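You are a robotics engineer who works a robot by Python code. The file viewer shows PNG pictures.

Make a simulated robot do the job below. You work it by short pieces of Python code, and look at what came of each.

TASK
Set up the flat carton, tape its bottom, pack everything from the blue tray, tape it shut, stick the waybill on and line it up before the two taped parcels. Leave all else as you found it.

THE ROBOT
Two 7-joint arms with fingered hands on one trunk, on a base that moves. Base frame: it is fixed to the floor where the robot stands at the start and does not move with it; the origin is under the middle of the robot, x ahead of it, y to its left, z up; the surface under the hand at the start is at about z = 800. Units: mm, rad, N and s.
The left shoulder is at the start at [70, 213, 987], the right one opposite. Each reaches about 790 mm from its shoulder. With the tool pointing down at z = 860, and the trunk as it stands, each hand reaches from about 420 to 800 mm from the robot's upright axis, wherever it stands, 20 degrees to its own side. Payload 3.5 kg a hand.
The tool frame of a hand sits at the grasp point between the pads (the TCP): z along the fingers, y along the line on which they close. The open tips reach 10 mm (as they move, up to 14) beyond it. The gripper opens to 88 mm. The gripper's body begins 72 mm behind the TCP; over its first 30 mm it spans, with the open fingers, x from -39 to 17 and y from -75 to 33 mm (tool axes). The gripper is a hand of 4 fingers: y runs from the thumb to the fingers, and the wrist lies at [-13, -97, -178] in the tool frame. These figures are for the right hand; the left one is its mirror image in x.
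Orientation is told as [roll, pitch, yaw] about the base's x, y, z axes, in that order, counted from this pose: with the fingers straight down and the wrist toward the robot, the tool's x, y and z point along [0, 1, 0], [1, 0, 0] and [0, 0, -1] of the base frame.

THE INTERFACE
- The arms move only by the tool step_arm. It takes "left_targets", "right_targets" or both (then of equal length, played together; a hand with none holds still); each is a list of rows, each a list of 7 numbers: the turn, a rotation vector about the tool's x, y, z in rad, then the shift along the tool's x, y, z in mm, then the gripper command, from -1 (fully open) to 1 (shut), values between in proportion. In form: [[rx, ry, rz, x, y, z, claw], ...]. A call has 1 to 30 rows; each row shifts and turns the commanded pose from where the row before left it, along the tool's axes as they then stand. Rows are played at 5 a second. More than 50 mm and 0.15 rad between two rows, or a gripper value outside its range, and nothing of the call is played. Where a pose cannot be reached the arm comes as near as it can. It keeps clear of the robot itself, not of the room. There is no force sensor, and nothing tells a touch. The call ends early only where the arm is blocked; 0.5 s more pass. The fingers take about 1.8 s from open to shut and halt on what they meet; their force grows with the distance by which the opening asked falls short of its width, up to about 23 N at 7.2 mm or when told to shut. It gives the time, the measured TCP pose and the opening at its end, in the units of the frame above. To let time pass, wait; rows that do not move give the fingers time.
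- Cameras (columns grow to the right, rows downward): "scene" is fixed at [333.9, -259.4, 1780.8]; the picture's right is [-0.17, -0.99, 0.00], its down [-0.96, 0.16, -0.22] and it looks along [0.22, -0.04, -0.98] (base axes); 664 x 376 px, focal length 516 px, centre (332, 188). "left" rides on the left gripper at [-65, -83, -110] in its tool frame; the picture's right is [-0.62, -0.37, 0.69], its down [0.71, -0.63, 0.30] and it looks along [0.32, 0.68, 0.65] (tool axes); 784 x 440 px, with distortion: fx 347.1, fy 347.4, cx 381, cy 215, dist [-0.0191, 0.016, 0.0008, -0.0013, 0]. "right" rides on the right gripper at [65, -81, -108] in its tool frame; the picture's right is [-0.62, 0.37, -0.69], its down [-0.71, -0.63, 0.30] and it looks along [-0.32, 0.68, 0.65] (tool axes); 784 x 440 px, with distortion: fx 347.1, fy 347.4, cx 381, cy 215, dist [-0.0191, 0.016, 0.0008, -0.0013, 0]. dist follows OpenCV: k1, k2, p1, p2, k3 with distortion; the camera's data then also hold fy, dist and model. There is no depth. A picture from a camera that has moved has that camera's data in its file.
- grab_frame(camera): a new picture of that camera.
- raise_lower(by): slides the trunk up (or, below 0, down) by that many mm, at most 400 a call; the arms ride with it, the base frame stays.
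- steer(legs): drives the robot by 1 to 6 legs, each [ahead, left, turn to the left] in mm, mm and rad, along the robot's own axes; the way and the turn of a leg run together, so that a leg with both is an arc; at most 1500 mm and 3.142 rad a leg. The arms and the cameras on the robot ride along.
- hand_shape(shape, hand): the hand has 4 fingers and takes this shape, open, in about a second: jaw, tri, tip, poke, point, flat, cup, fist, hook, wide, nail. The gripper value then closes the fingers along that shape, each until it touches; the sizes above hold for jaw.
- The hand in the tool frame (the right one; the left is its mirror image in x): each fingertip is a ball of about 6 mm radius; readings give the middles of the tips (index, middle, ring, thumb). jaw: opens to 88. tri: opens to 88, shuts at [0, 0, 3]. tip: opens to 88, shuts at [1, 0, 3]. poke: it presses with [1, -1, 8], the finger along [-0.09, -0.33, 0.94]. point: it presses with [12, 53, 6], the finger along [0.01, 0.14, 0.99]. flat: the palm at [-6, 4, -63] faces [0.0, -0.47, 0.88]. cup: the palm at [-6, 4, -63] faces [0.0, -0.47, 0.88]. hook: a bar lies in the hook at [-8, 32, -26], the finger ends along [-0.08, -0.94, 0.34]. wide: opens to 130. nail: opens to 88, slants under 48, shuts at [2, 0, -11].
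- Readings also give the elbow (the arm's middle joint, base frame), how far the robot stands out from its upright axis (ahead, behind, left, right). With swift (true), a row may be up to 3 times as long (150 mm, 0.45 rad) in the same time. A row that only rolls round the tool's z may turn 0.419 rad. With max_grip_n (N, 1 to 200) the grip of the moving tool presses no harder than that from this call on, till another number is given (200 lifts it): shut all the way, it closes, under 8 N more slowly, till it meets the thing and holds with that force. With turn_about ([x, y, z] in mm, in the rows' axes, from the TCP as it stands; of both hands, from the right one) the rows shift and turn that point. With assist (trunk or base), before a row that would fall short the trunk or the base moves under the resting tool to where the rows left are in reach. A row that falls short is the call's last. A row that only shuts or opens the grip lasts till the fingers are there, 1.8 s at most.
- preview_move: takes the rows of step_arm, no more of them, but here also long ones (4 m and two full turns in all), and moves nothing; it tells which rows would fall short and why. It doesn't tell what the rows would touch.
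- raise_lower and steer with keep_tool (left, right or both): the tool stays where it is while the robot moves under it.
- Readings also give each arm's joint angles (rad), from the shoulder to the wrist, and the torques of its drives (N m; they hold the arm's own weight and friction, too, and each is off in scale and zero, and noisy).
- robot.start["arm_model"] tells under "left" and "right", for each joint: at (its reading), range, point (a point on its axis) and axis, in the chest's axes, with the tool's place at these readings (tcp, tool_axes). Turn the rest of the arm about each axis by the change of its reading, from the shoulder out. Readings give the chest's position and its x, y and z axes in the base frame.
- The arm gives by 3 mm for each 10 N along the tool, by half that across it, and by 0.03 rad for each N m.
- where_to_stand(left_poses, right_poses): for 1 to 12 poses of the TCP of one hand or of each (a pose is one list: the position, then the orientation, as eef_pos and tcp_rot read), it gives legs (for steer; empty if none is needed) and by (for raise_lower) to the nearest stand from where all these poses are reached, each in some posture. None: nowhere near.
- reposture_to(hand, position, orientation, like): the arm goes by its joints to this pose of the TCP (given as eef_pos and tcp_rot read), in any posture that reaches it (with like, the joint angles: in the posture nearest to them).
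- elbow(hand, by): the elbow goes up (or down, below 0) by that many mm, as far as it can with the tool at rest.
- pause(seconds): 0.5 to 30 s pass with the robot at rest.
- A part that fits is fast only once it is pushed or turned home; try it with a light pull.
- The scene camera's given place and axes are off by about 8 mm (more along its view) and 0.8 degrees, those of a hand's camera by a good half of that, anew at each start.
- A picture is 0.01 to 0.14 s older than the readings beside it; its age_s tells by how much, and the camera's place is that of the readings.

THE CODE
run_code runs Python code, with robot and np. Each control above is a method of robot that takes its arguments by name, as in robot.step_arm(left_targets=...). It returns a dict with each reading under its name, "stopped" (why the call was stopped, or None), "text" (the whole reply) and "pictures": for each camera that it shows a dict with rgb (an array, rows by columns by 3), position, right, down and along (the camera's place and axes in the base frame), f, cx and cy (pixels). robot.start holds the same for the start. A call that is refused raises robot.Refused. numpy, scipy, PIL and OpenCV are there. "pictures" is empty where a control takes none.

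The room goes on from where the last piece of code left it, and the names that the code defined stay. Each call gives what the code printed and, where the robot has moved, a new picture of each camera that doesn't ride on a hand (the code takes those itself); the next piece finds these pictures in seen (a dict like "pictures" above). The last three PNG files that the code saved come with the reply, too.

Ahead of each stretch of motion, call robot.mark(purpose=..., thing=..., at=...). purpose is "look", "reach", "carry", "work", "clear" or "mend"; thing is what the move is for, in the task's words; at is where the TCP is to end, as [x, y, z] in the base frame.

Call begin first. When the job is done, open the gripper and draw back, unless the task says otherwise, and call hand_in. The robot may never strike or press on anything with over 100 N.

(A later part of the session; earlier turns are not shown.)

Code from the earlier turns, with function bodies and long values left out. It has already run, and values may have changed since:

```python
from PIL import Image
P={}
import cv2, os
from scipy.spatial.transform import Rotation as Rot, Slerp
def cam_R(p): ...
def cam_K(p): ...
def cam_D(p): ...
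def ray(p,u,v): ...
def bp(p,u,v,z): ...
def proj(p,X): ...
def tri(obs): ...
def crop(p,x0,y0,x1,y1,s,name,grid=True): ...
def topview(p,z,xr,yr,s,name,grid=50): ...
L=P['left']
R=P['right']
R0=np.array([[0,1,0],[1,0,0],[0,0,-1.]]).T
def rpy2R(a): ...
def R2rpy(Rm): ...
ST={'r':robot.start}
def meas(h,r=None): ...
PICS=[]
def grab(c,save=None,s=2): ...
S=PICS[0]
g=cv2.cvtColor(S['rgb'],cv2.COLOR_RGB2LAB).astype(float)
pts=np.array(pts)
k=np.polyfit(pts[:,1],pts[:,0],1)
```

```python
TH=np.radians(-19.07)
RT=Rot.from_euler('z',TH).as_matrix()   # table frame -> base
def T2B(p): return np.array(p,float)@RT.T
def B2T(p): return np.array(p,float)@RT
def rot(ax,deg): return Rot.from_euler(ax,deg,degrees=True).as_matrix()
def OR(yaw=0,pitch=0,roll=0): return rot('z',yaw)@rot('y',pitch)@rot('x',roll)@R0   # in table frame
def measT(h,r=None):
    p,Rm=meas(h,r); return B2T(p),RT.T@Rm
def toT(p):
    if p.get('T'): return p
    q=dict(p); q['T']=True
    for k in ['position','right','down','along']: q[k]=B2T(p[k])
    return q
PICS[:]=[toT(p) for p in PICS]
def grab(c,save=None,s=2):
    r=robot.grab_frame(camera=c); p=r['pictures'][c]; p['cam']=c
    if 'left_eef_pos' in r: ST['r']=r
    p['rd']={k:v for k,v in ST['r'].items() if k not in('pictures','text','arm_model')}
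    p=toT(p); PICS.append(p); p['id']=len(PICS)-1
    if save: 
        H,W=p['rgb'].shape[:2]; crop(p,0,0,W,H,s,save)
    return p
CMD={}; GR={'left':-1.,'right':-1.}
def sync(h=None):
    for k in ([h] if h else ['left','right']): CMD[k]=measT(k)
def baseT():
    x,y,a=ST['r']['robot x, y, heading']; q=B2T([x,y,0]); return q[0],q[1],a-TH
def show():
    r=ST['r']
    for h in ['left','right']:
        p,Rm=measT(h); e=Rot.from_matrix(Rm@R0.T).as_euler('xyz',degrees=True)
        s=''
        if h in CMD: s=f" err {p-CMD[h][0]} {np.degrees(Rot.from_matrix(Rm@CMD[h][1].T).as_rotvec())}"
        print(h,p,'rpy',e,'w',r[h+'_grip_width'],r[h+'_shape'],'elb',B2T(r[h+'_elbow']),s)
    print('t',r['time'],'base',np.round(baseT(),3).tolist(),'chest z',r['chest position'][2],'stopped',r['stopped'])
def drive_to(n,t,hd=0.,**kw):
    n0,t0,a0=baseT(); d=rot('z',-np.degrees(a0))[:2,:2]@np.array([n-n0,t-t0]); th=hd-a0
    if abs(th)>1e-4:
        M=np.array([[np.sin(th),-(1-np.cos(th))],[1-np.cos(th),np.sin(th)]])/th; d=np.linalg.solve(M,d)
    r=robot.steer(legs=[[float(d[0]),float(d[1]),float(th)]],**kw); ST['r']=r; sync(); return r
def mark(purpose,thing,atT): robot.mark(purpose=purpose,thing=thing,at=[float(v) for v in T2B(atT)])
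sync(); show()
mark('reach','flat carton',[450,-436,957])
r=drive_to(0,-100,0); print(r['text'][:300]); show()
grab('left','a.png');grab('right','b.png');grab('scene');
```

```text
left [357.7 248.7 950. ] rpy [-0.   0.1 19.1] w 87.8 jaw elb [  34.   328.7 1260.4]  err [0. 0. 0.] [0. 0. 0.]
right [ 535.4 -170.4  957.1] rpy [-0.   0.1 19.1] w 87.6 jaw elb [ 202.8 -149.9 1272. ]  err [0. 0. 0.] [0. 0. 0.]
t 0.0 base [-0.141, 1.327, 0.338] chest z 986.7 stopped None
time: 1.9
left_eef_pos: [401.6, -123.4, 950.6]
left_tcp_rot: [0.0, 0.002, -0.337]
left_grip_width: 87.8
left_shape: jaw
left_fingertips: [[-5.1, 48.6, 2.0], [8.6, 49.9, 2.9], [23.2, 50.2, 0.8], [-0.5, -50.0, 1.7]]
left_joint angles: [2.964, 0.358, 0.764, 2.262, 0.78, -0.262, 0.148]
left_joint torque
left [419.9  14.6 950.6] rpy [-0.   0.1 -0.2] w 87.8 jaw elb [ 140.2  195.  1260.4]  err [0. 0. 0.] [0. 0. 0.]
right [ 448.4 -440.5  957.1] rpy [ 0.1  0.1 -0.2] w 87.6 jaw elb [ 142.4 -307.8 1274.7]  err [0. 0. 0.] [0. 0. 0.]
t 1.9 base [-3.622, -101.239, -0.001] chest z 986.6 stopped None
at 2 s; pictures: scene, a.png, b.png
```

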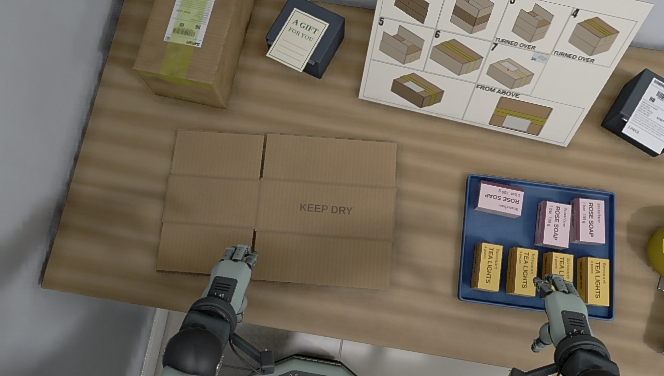

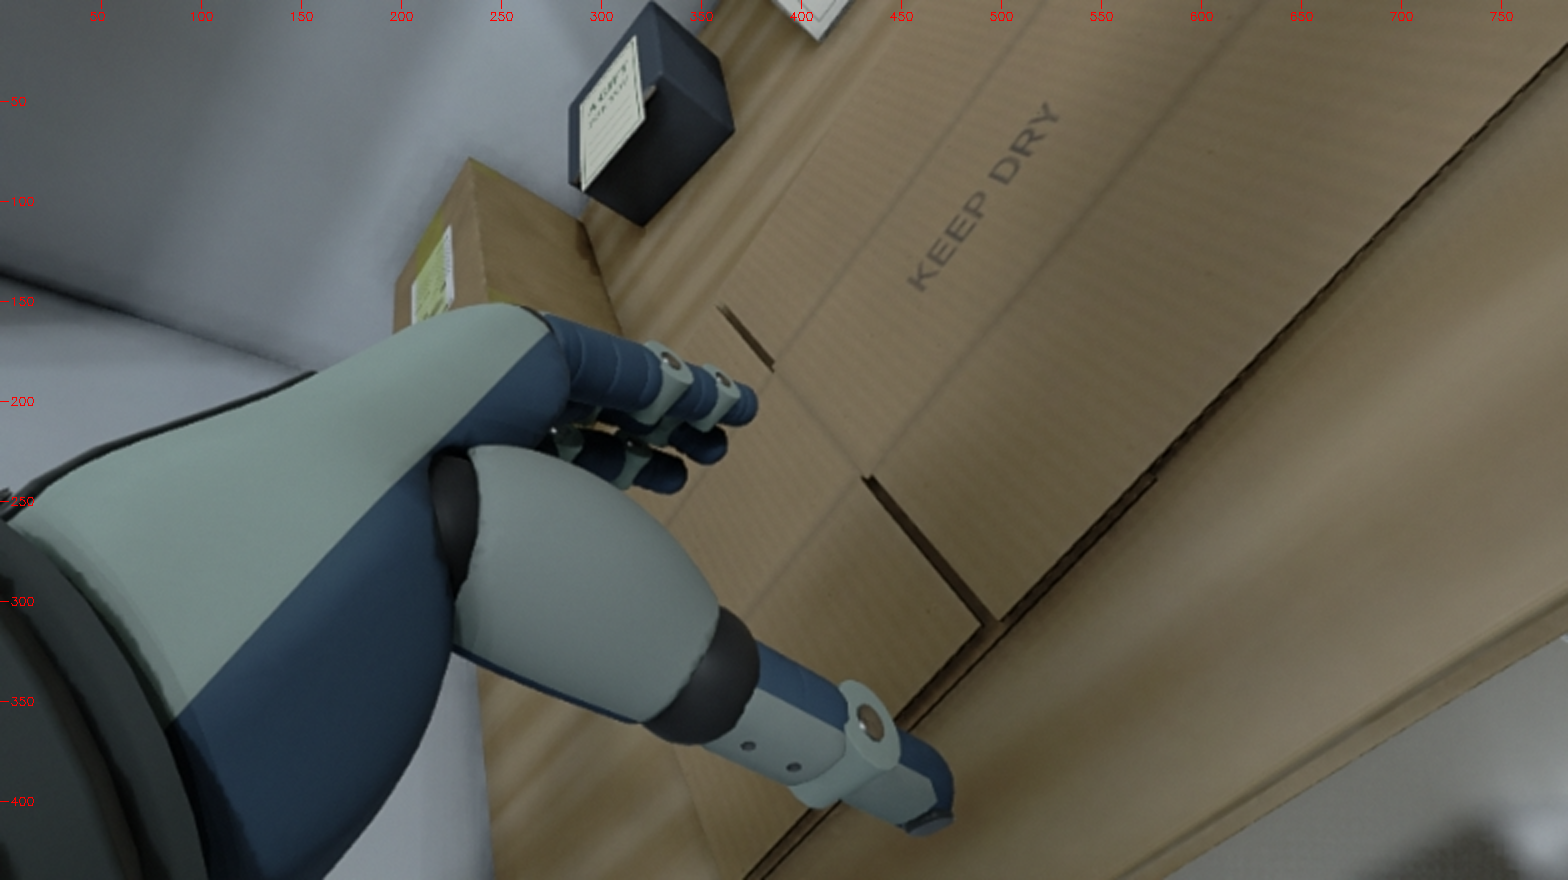

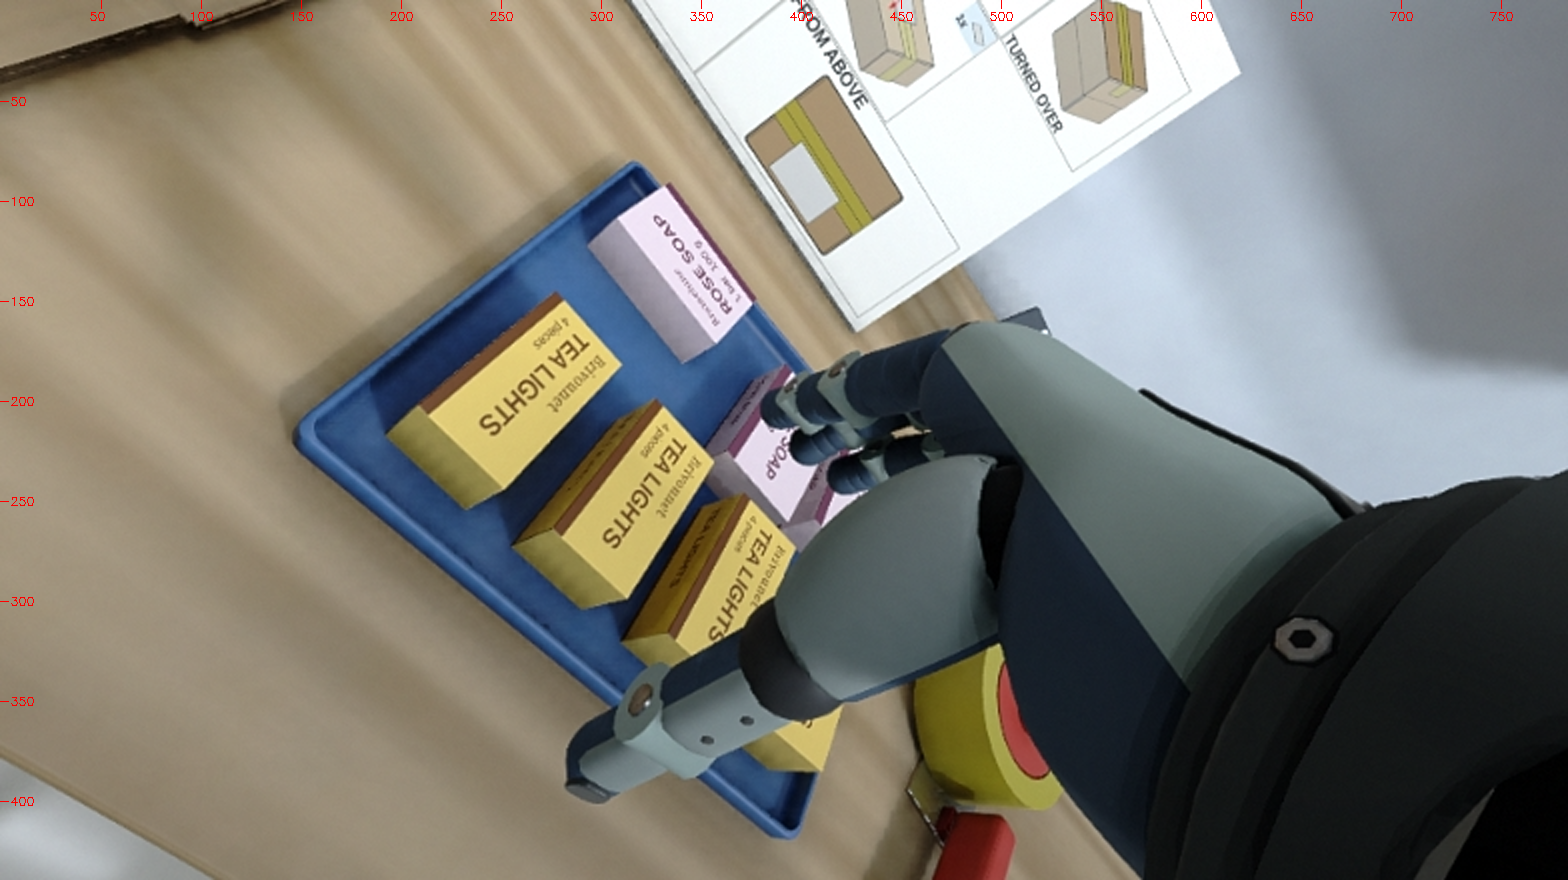

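```python
def rows_from(h,poses,start=None):
    p,Rm=start or CMD[h]; rows=[]
    for (q,Q,g) in poses:
        rv=Rot.from_matrix(Rm.T@Q).as_rotvec(); sh=Rm.T@(q-p)
        rows.append([float(v) for v in (*rv,*sh,g)]); p,Rm=q,Q
    return rows
def seg(p0,Q0,g0,p1,Q1,g1,v=40,w=0.12,n=None):
    p0=np.array(p0,float);p1=np.array(p1,float)
    rv=Rot.from_matrix(Q0.T@Q1).as_rotvec()
    n=n or max(1,int(np.ceil(max(np.linalg.norm(p1-p0)/v,np.linalg.norm(rv)/w)-1e-9)))
    return [(p0+(p1-p0)*i/n,Q0@Rot.from_rotvec(rv*i/n).as_matrix(),g0+(g1-g0)*i/n) for i in range(1,n+1)]
def path(h,wps,start=None):
    """wps: dicts p,R,g,v,w,n (missing = keep)"""
    p,Q,g=start or (*CMD[h],GR[h]); out=[]
    for w in wps:
        p1=np.array(w.get('p',p),float)+np.array(w.get('d',[0,0,0]),float);Q1=w.get('R',Q);g1=w.get('g',g)
        out+=seg(p,Q,g,p1,Q1,g1,w.get('v',40),w.get('w',0.12),w.get('n')); p,Q,g=p1,Q1,g1
    return out
def pad(a,n,h): 
    return a+[a[-1] if a else (*CMD[h],GR[h])]*(n-len(a))
def prev(left=None,right=None,full=False):
    kw={}
    n=max(len(left or []),len(right or []))
    for h,a in (('left',left),('right',right)):
        if a:
            a=pad(a,n,h)
            if n>30: a=[a[int(round(i))] for i in np.linspace(0,n-1,30)]
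            kw[h+'_targets']=rows_from(h,a)
    r=robot.preview_move(**kw); print(r['text'] if full else r['text'][:900]); return r
LOG=[]
def play(left=None,right=None,quiet=False,**kw):
    n=max(len(left or []),len(right or []))
    A={h:pad(a,n,h) for h,a in (('left',left),('right',right)) if a}
    for i in range(0,n,30):
        k={h+'_targets':rows_from(h,a[i:i+30]) for h,a in A.items()}
        r=robot.step_arm(**k,**kw); ST['r']=r; LOG.append(r)
        for h,a in A.items():
            q=a[i:i+30][-1]; CMD[h]=(q[0],q[1]); GR[h]=q[2]
        if r['stopped']:
            print('STOPPED',r['stopped']); print(r['text'][:600]); show(); 
            for h in A: sync(h)
            return r
    if not quiet: show()
    return r
a=path('right',[dict(p=[470,-560,1090],R=OR(yaw=-60),w=0.14)])
r=prev(right=a,full=True); print(r.keys())
```

```text
every row is in reach
right fingertips at the last pose, as now bent (base frame): [[275.0, -728.0, 1090.0], [262.0, -732.0, 1089.0], [248.0, -735.0, 1092.0], [252.0, -632.0, 1090.0]]
dict_keys(['stopped', 'text', 'every row is in reach', 'right fingertips at the last pose, as now bent (base frame)', 'pictures'])
at 2 s; pictures: scene
```

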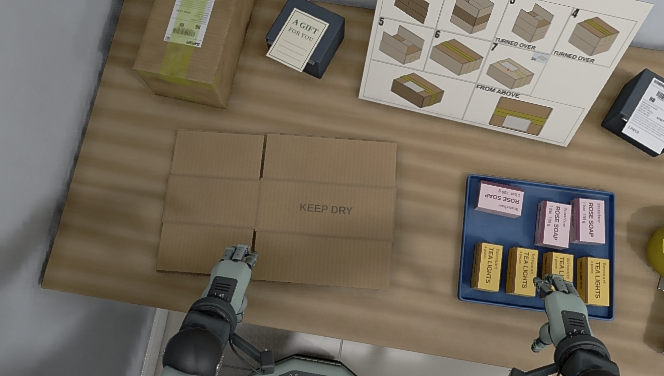

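```python
a=path('right',[dict(p=[400,-600,1090],R=OR(yaw=-80),w=0.14)])
r=prev(right=a)
if 'every row is in reach' in r:
    mark('look','tape gun and the two taped parcels',a[-1][0])
    play(right=a); grab('right','b.png');grab('scene');
```

```text
every row is in reach
right fingertips at the last pose, as now bent (base frame): [[179.0, -746.0, 1090.0], [165.0, -744.0, 1089.0], [151.0, -742.0, 1092.0], [190.0, -647.0, 1091.0]]
left [420.8  14.6 949. ] rpy [-0.1  0.1 -0.1] w 87.8 jaw elb [ 140.2  195.  1260.4]  err [ 0.9  0.  -1.6] [-0.1  0.   0.1]
right [ 396.2 -597.6 1091.1] rpy [  0.1  -0.2 -80.2] w 87.6 jaw elb [ 179.7 -275.8 1260.8]  err [-3.8  2.4  1.1] [-0.2 -0.1 -0.2]
t 4.3 base [-3.683, -101.366, -0.001] chest z 986.9 stopped None
at 4 s; pictures: scene, b.png
```

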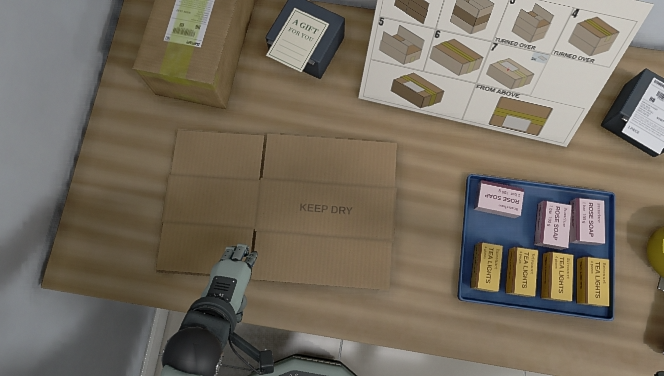

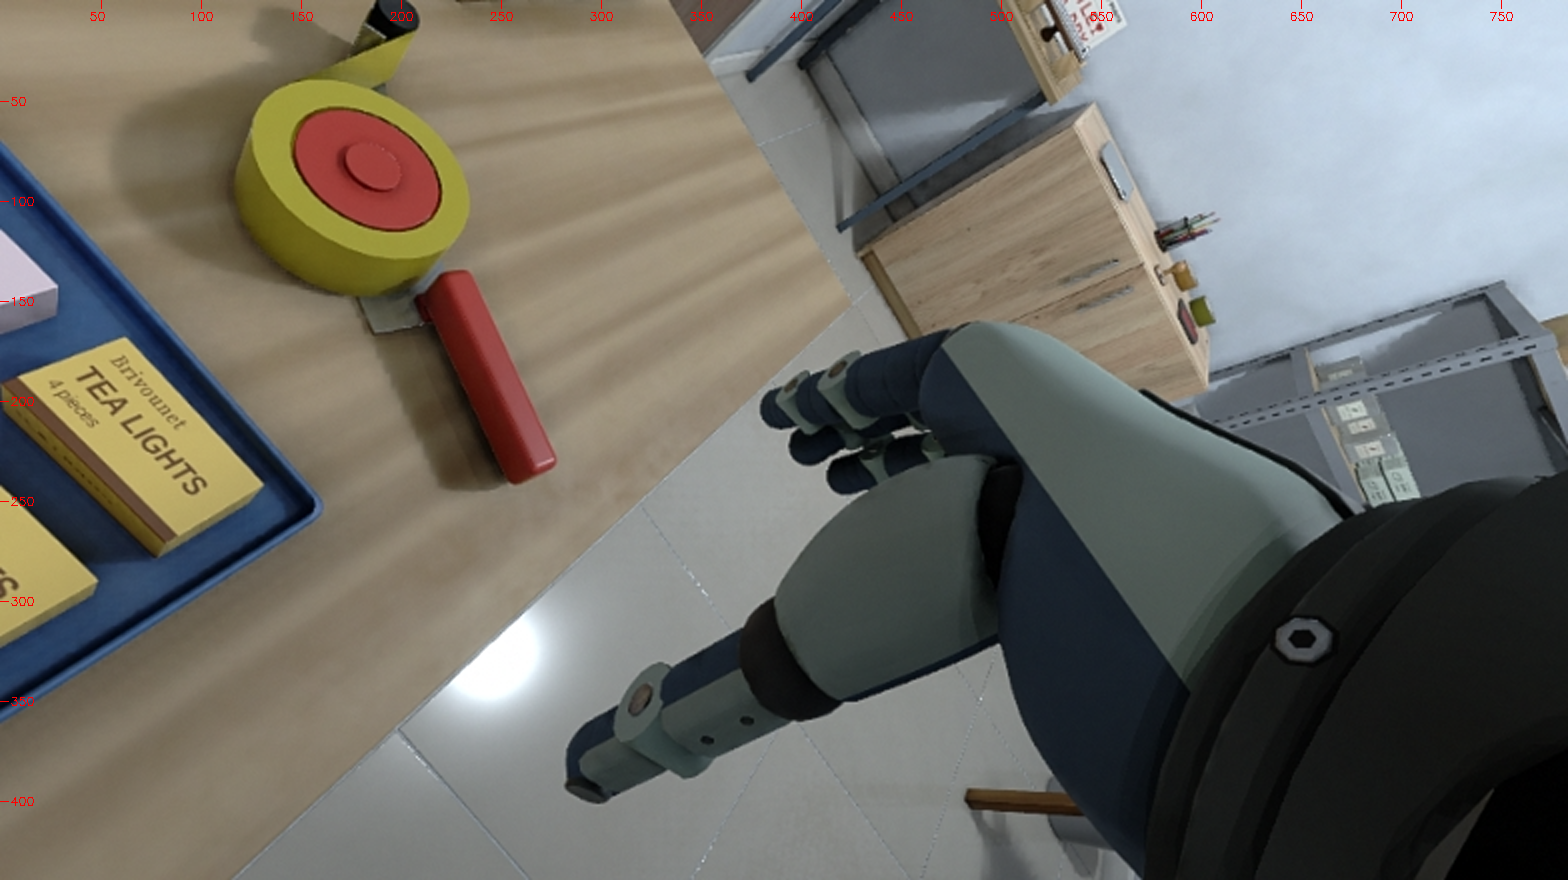

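```python
pg=PICS[-2]; print(pg['id'],pg['cam'])
for uv in [(425,151),(335,0),(117,440),(235,0)]: print(uv,bp(pg,*uv,800))
crop(pg,100,0,320,260,5,'c.png')
a=path('right',[dict(p=[470,-570,1070],R=OR(yaw=-42),w=0.14)])
mark('look','the two taped parcels',a[-1][0])
play(right=a); p2=grab('right','b.png');
```

```text
6 right
(425, 151) [  354. -1197.   800.]
(335, 0) [  720.6 -1211.9   800. ]
(117, 440) [ 361.2 -521.4  800. ]
(235, 0) [ 733.1 -952.8  800. ]
left [420.6  14.6 949.2] rpy [-0.1  0.1 -0.1] w 87.8 jaw elb [ 140.2  195.  1260.4]  err [ 0.7  0.  -1.4] [-0.1  0.   0.1]
right [ 471.3 -568.3 1069.2] rpy [ -0.1  -0.2 -42.1] w 87.6 jaw elb [ 169.8 -316.9 1264.7]  err [ 1.3  1.7 -0.8] [-0.2 -0.1 -0.1]
t 6.4 base [-3.683, -101.366, -0.001] chest z 986.9 stopped None
at 6 s; pictures: scene, c.png, b.png
```

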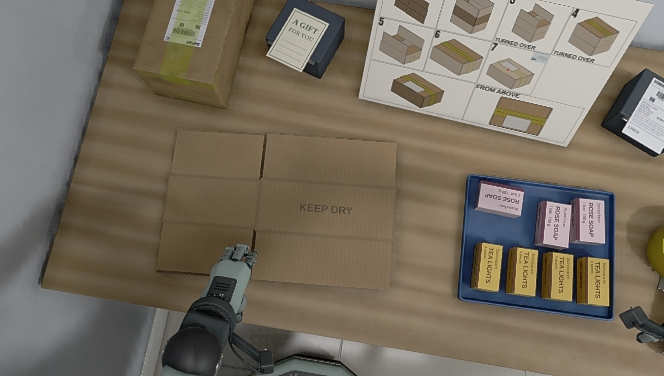

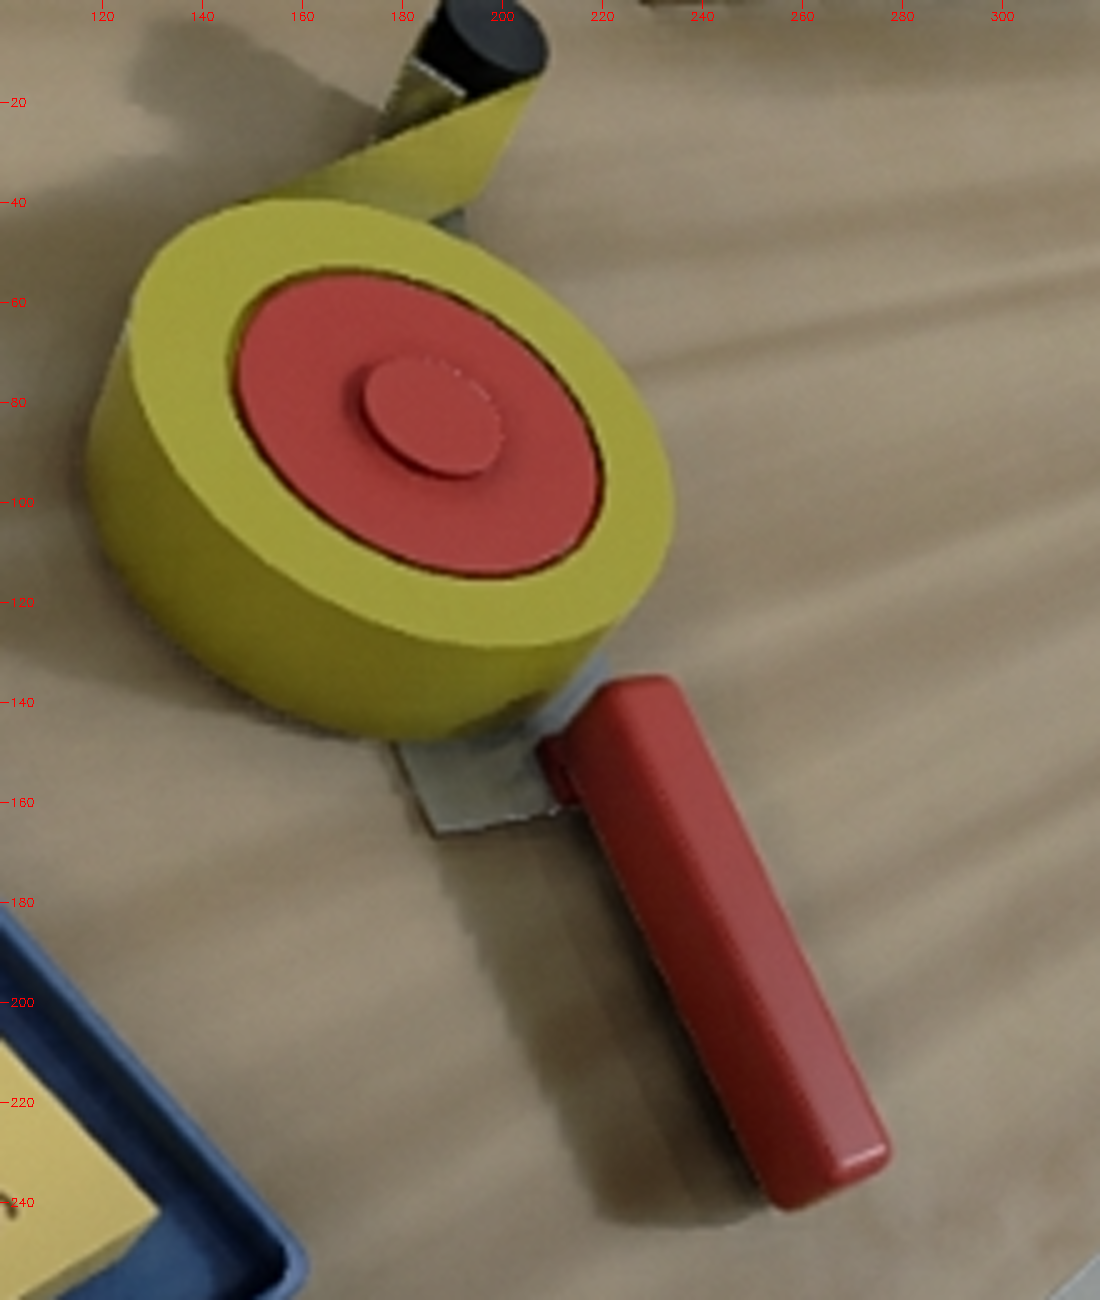

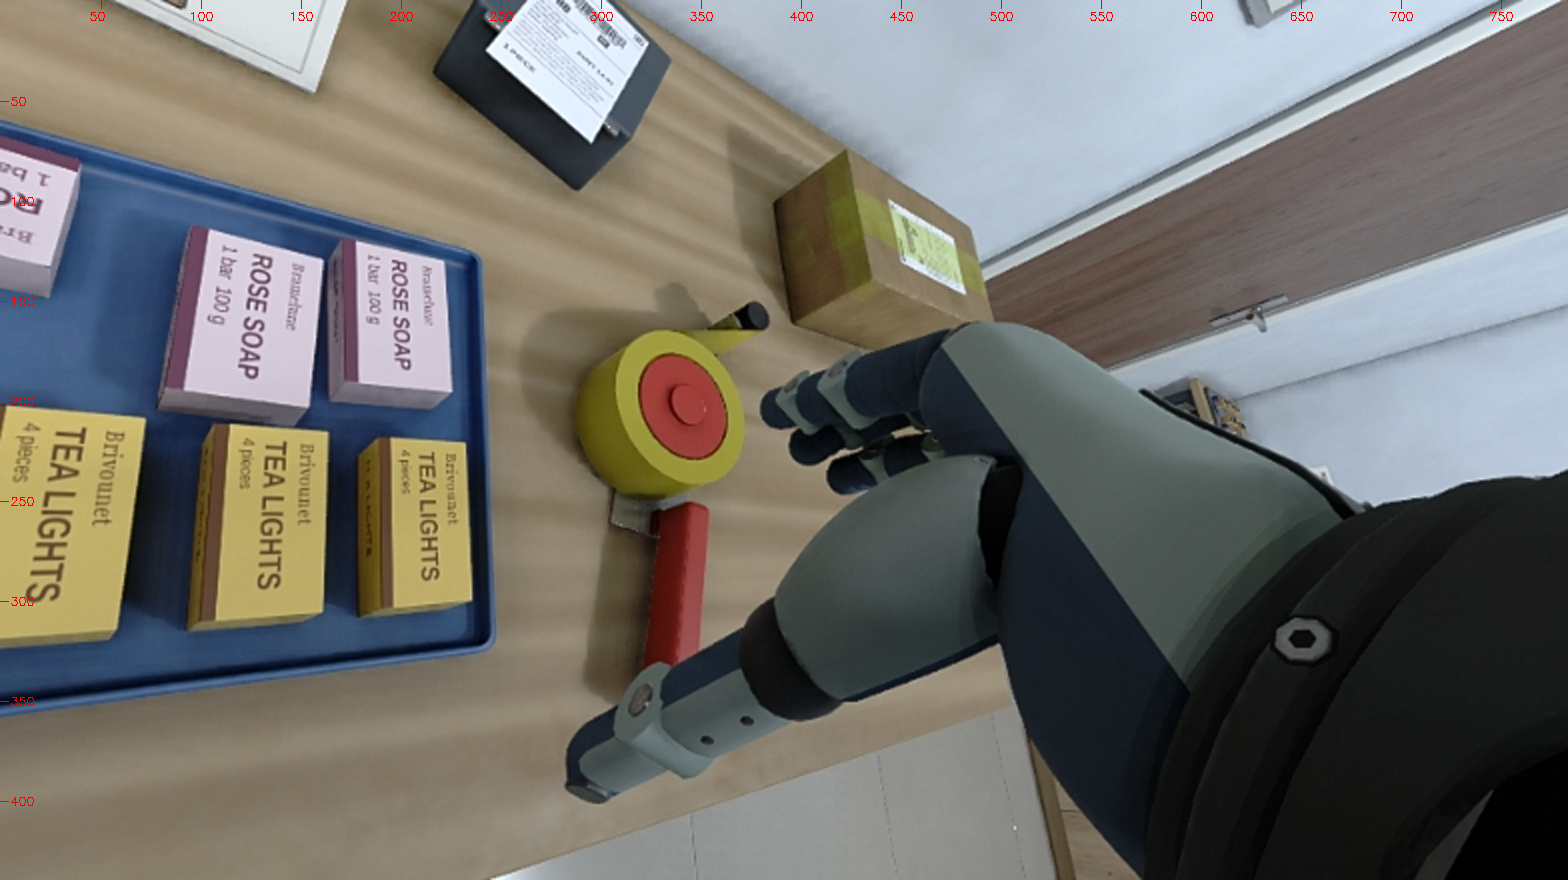

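```python
crop(p2,340,40,560,200,7,'a.png')
topview(p2,800,(300,1100),(-1350,-500),1.5,'b.png')
topview(pg,800,(300,1100),(-1350,-500),1.5,'c.png')
for uv in [(395,161),(387,101),(424,75),(493,140)]: print(uv,bp(p2,*uv,800))
```

```text
(395, 161) [ 739.  -933.2  800. ]
(387, 101) [ 875.5 -940.3  800. ]
(424, 75) [ 1017.  -1102.6   800. ]
(493, 140) [  928.8 -1417.    800. ]
at 6 s; pictures: a.png, b.png, c.png
```

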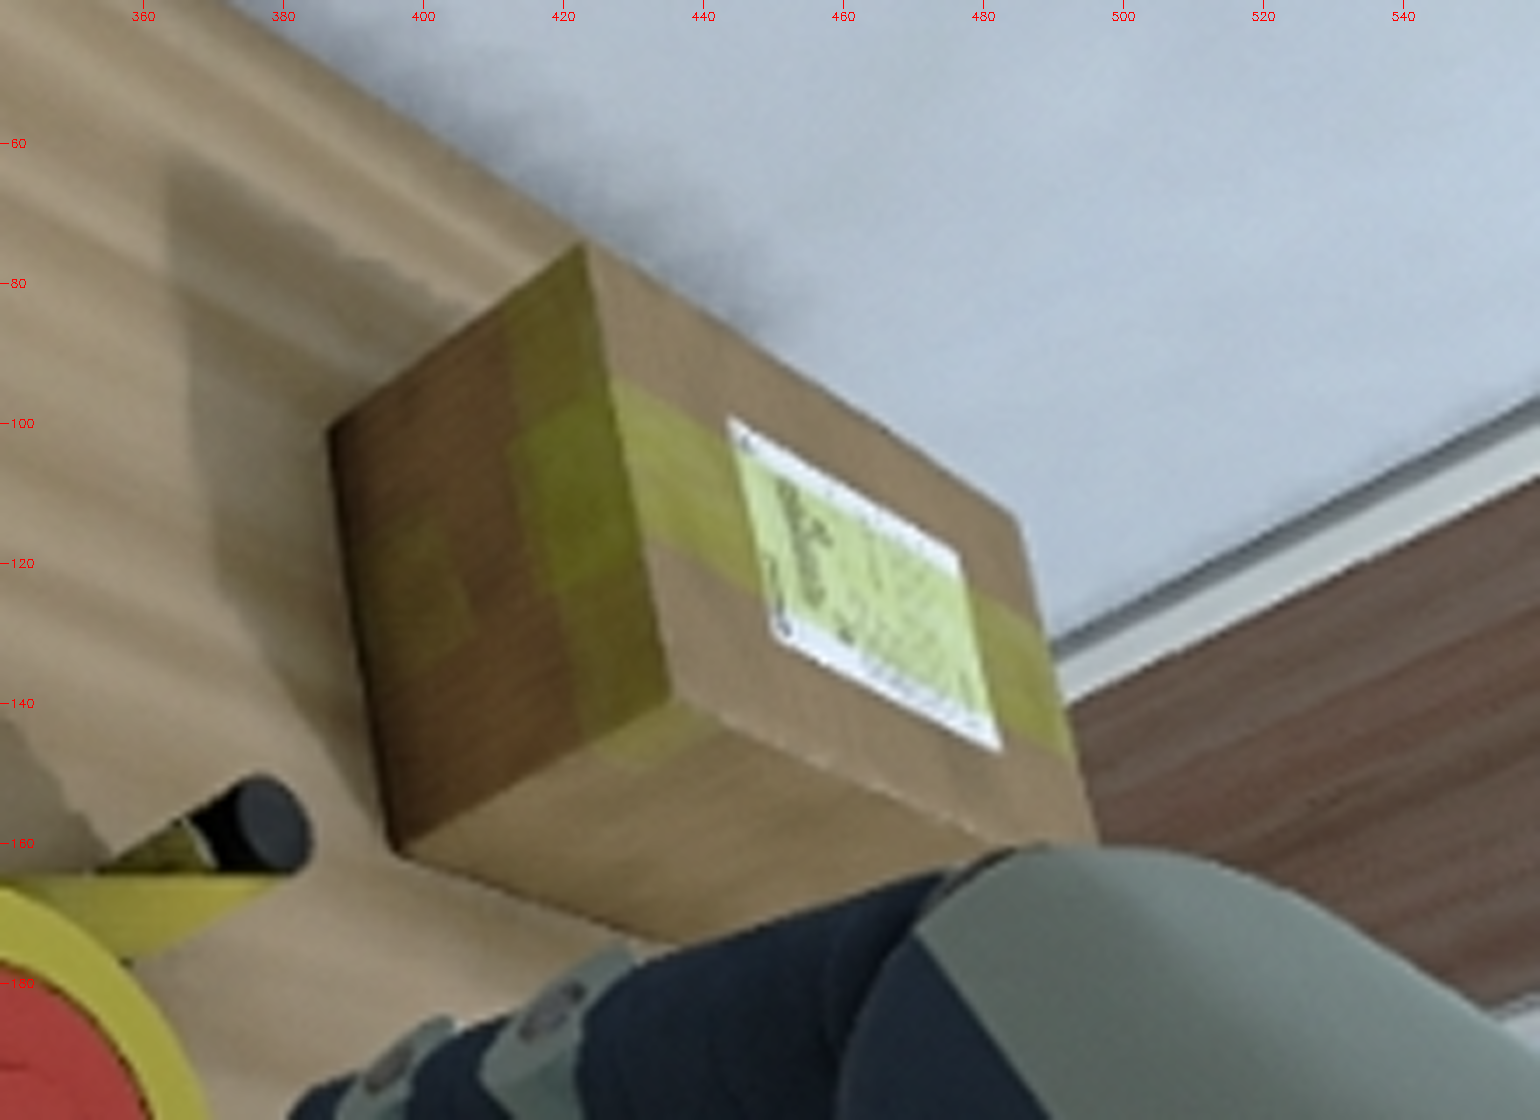

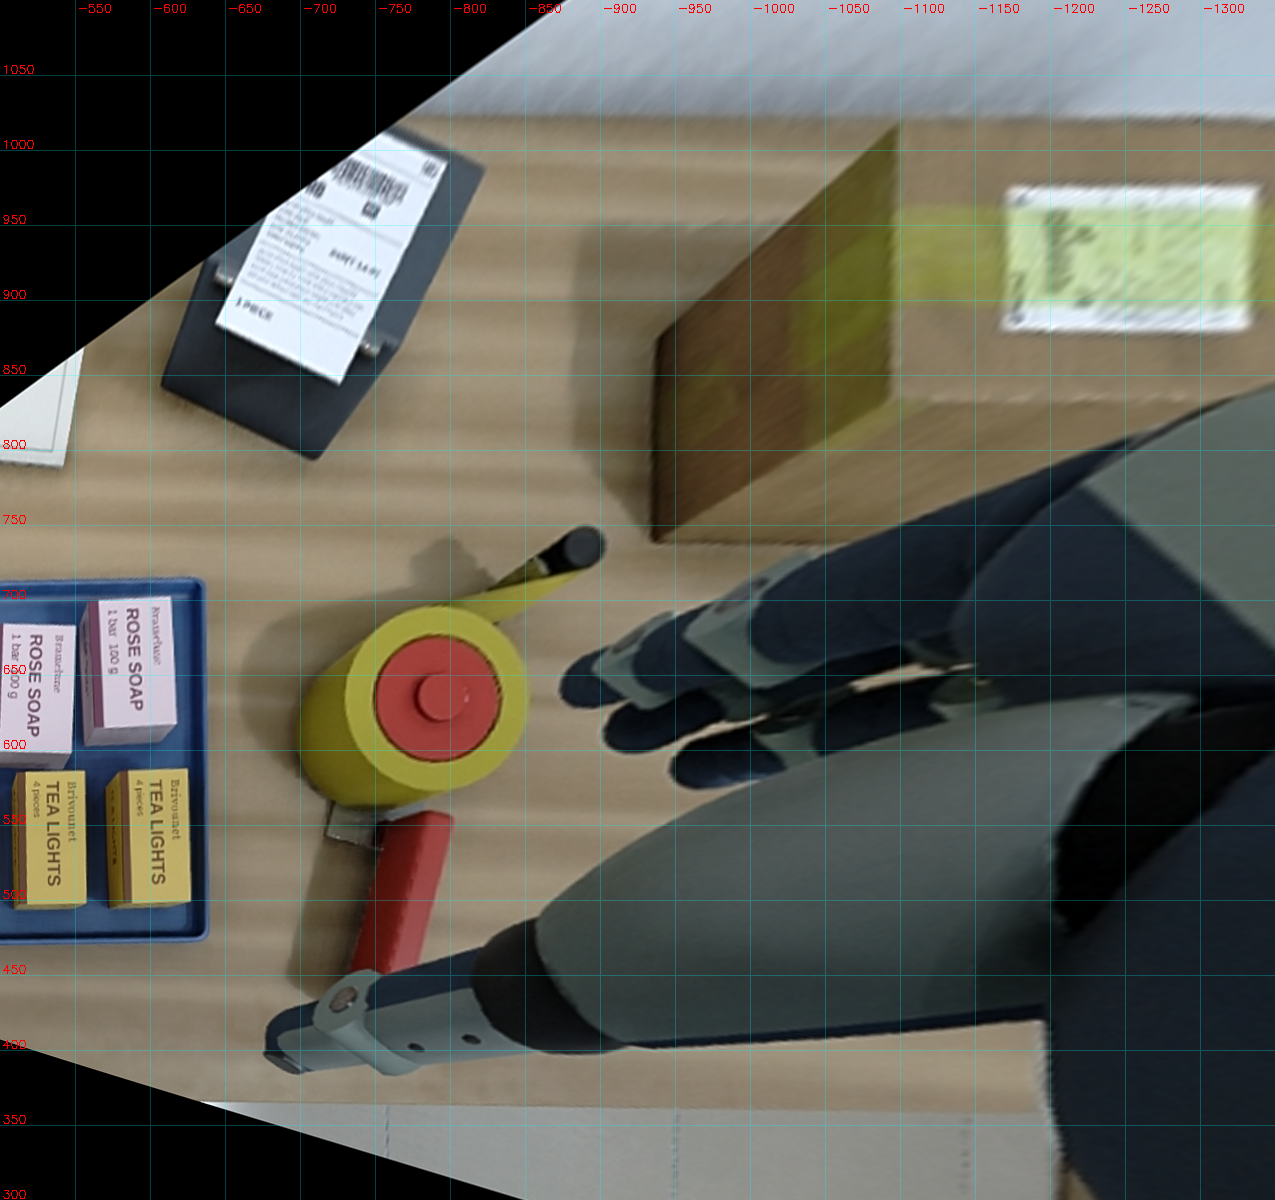

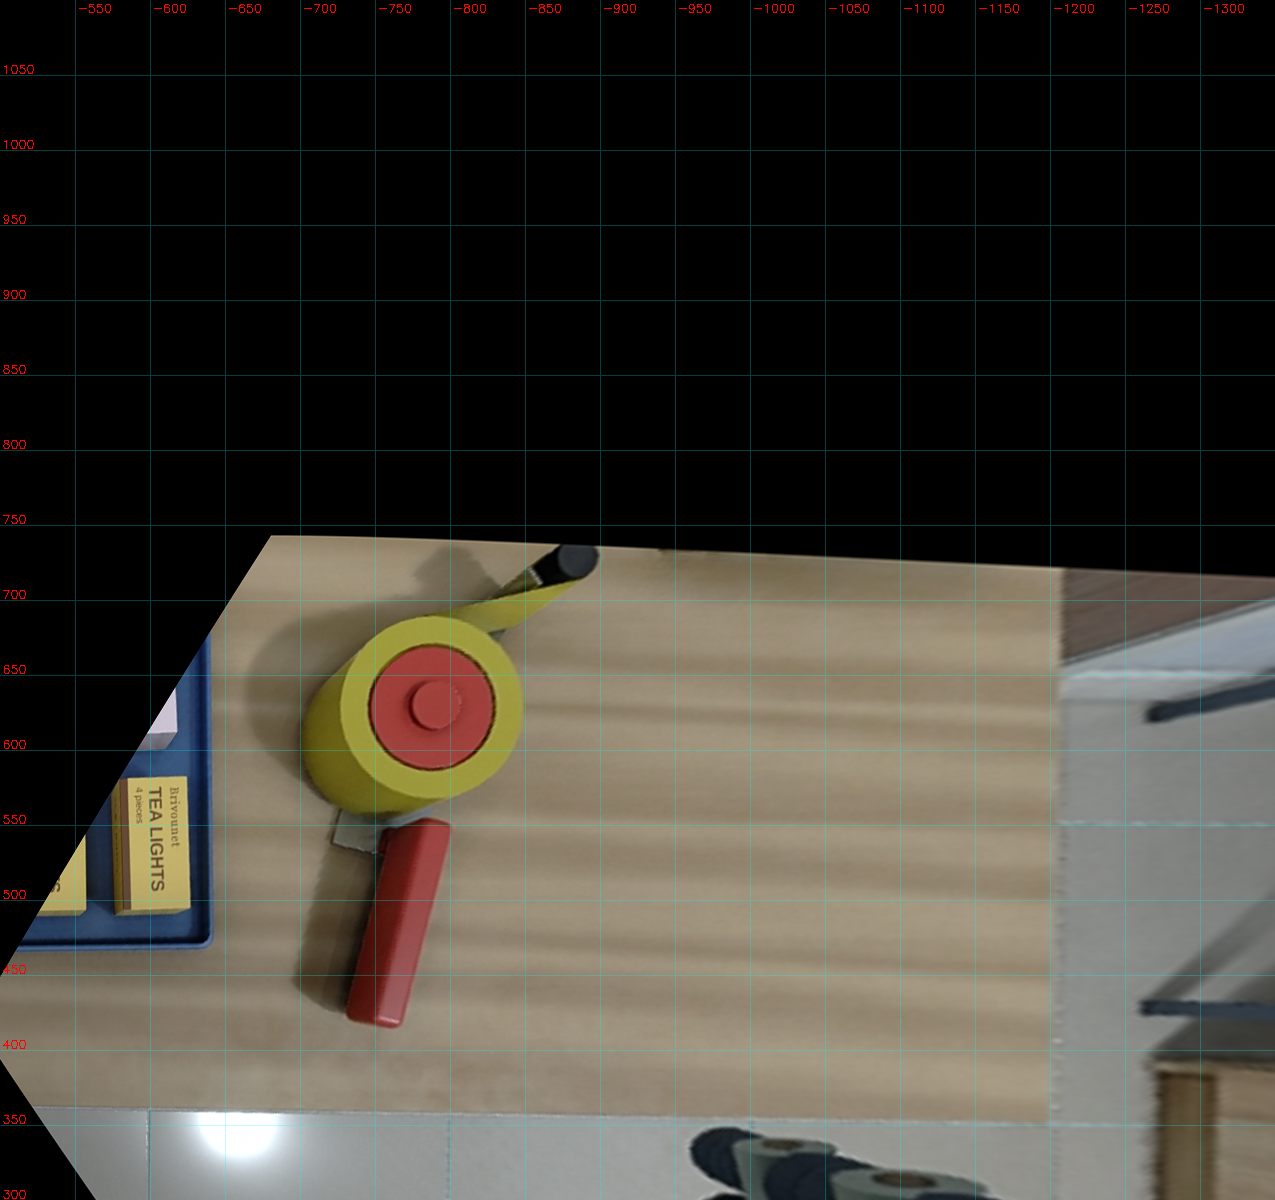

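```python
crop(pg,340,0,784,260,3,'a.png')
crop(p2,260,120,420,350,6,'b.png')
pl=PICS[3]; crop(pl,170,0,400,200,5,'c.png')
```

```text
at 6 s; pictures: a.png, b.png, c.png
```

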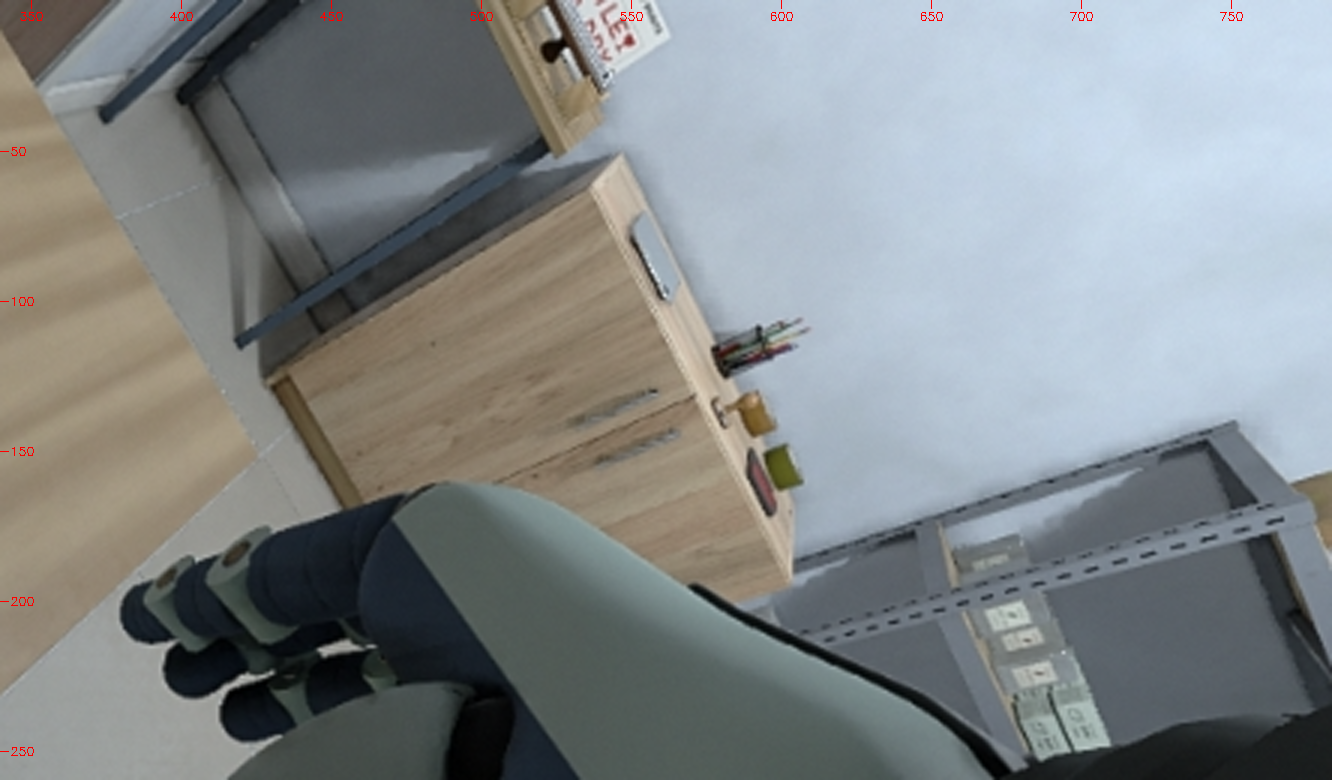

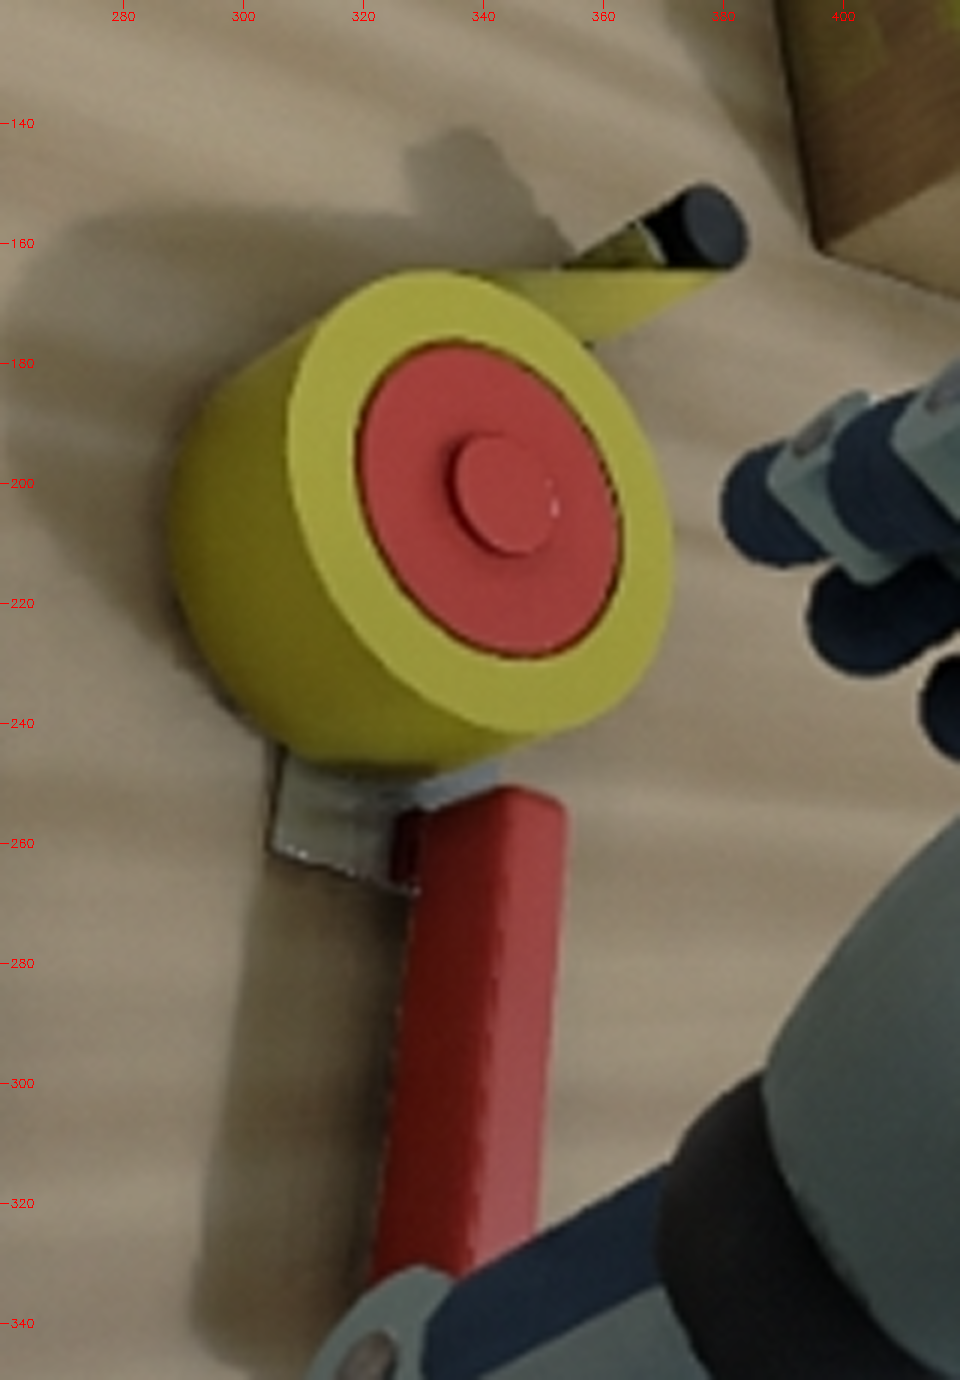

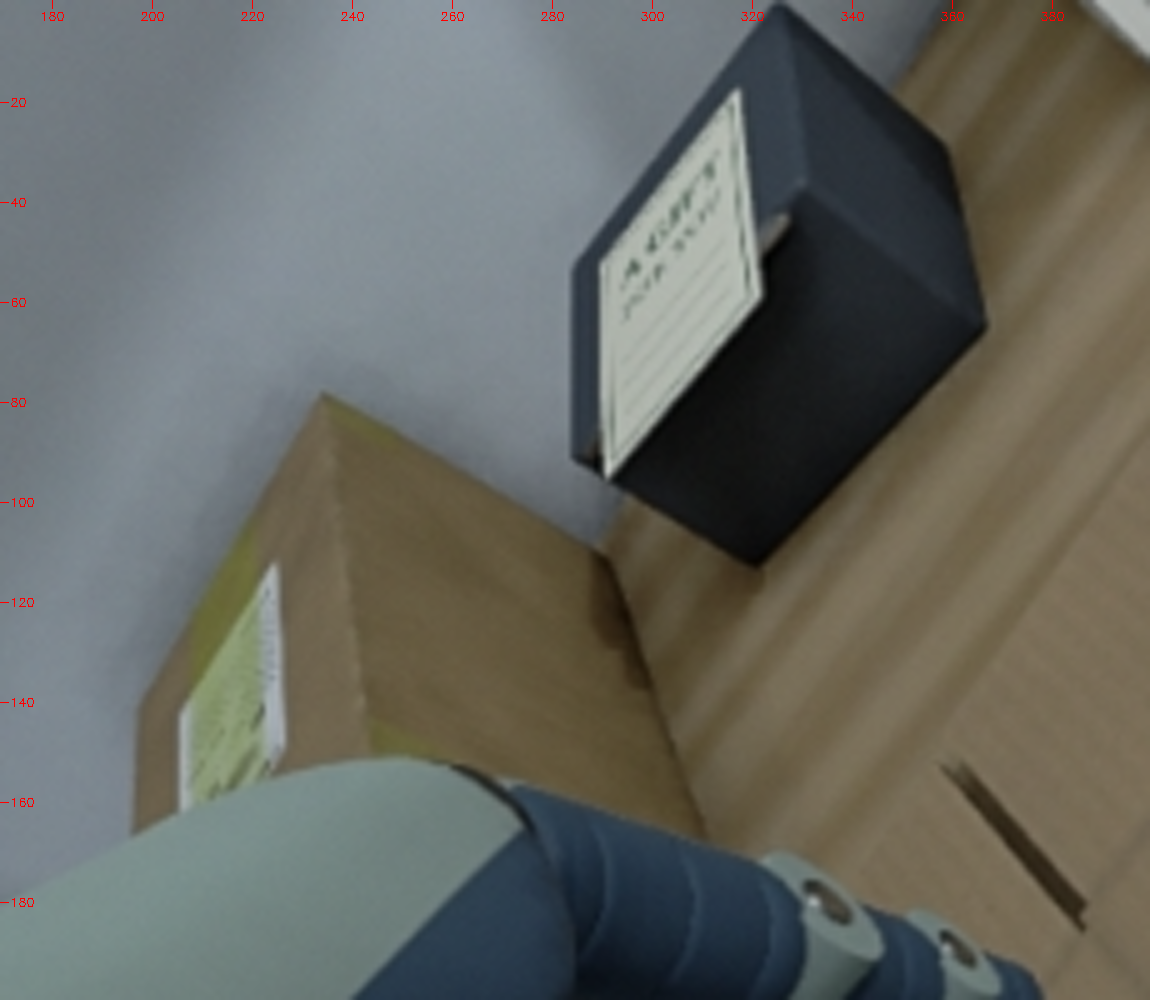

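```python
def tipsT(p,h):
    q,Q=measT(h,p['rd']); return q+np.array(p['rd'][h+'_fingertips'])@Q.T
def overlay(p,pts,box,s,name,rad=None,lines=None,col=(255,0,0)):
    x0,y0,x1,y1=box
    crop(p,x0,y0,x1,y1,s,name); im=np.array(Image.open(name))
    f=lambda uv:(int(round((uv[0]-x0+.5)*s-.5)),int(round((uv[1]-y0+.5)*s-.5)))
    Rc=cam_R(p)
    if pts is not None and len(pts):
        for X,uv in zip(np.atleast_2d(pts),proj(p,pts)):
            z=(X-p['position'])@Rc[:,2]
            if z<5 or np.abs(uv).max()>3000: continue
            cv2.circle(im,f(uv),2,col,-1)
            if rad: cv2.circle(im,f(uv),int(rad*p['f']/z*s),col,1)
    for ln in (lines or []):
        ln=np.array(ln,float)
        for a,b in zip(ln[:-1],ln[1:]):
            X=a+(b-a)*np.linspace(0,1,25)[:,None]; Xc=(X-p['position'])@Rc
            ok=(Xc[:,2]>10)&(np.hypot(Xc[:,0],Xc[:,1])<1.7*Xc[:,2]); uv=proj(p,X)
            for i in range(24):
                if ok[i] and ok[i+1]: cv2.line(im,f(uv[i]),f(uv[i+1]),(0,255,255),1,cv2.LINE_AA)
    Image.fromarray(im).save(name)
for p in PICS: print(p['id'],p['cam'],p['position'])
overlay(PICS[4],tipsT(PICS[4],'right'),(260,160,480,420),4,'a.png',rad=6)
overlay(PICS[3],tipsT(PICS[3],'left'),(280,160,500,430),4,'b.png',rad=6)
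overlay(PICS[5],np.vstack([tipsT(PICS[5],'left'),tipsT(PICS[5],'right')]),(200,220,600,376),4,'c.png',rad=6)
```

```text
0 scene [ 400.3 -136.1 1780.8]
1 left [ 300.1  158.4 1058.1]
2 right [ 438.4 -137.2 1066.2]
3 left [ 336.9  -50.4 1059.6]
4 right [ 368.2 -375.6 1065.6]
5 scene [ 400.3 -136.1 1780.8]
6 right [ 449.9 -506.2 1198.4]
7 scene [ 400.3 -136.1 1780.8]
8 right [ 455.1 -466.3 1176.7]
at 6 s; pictures: a.png, b.png, c.png
```

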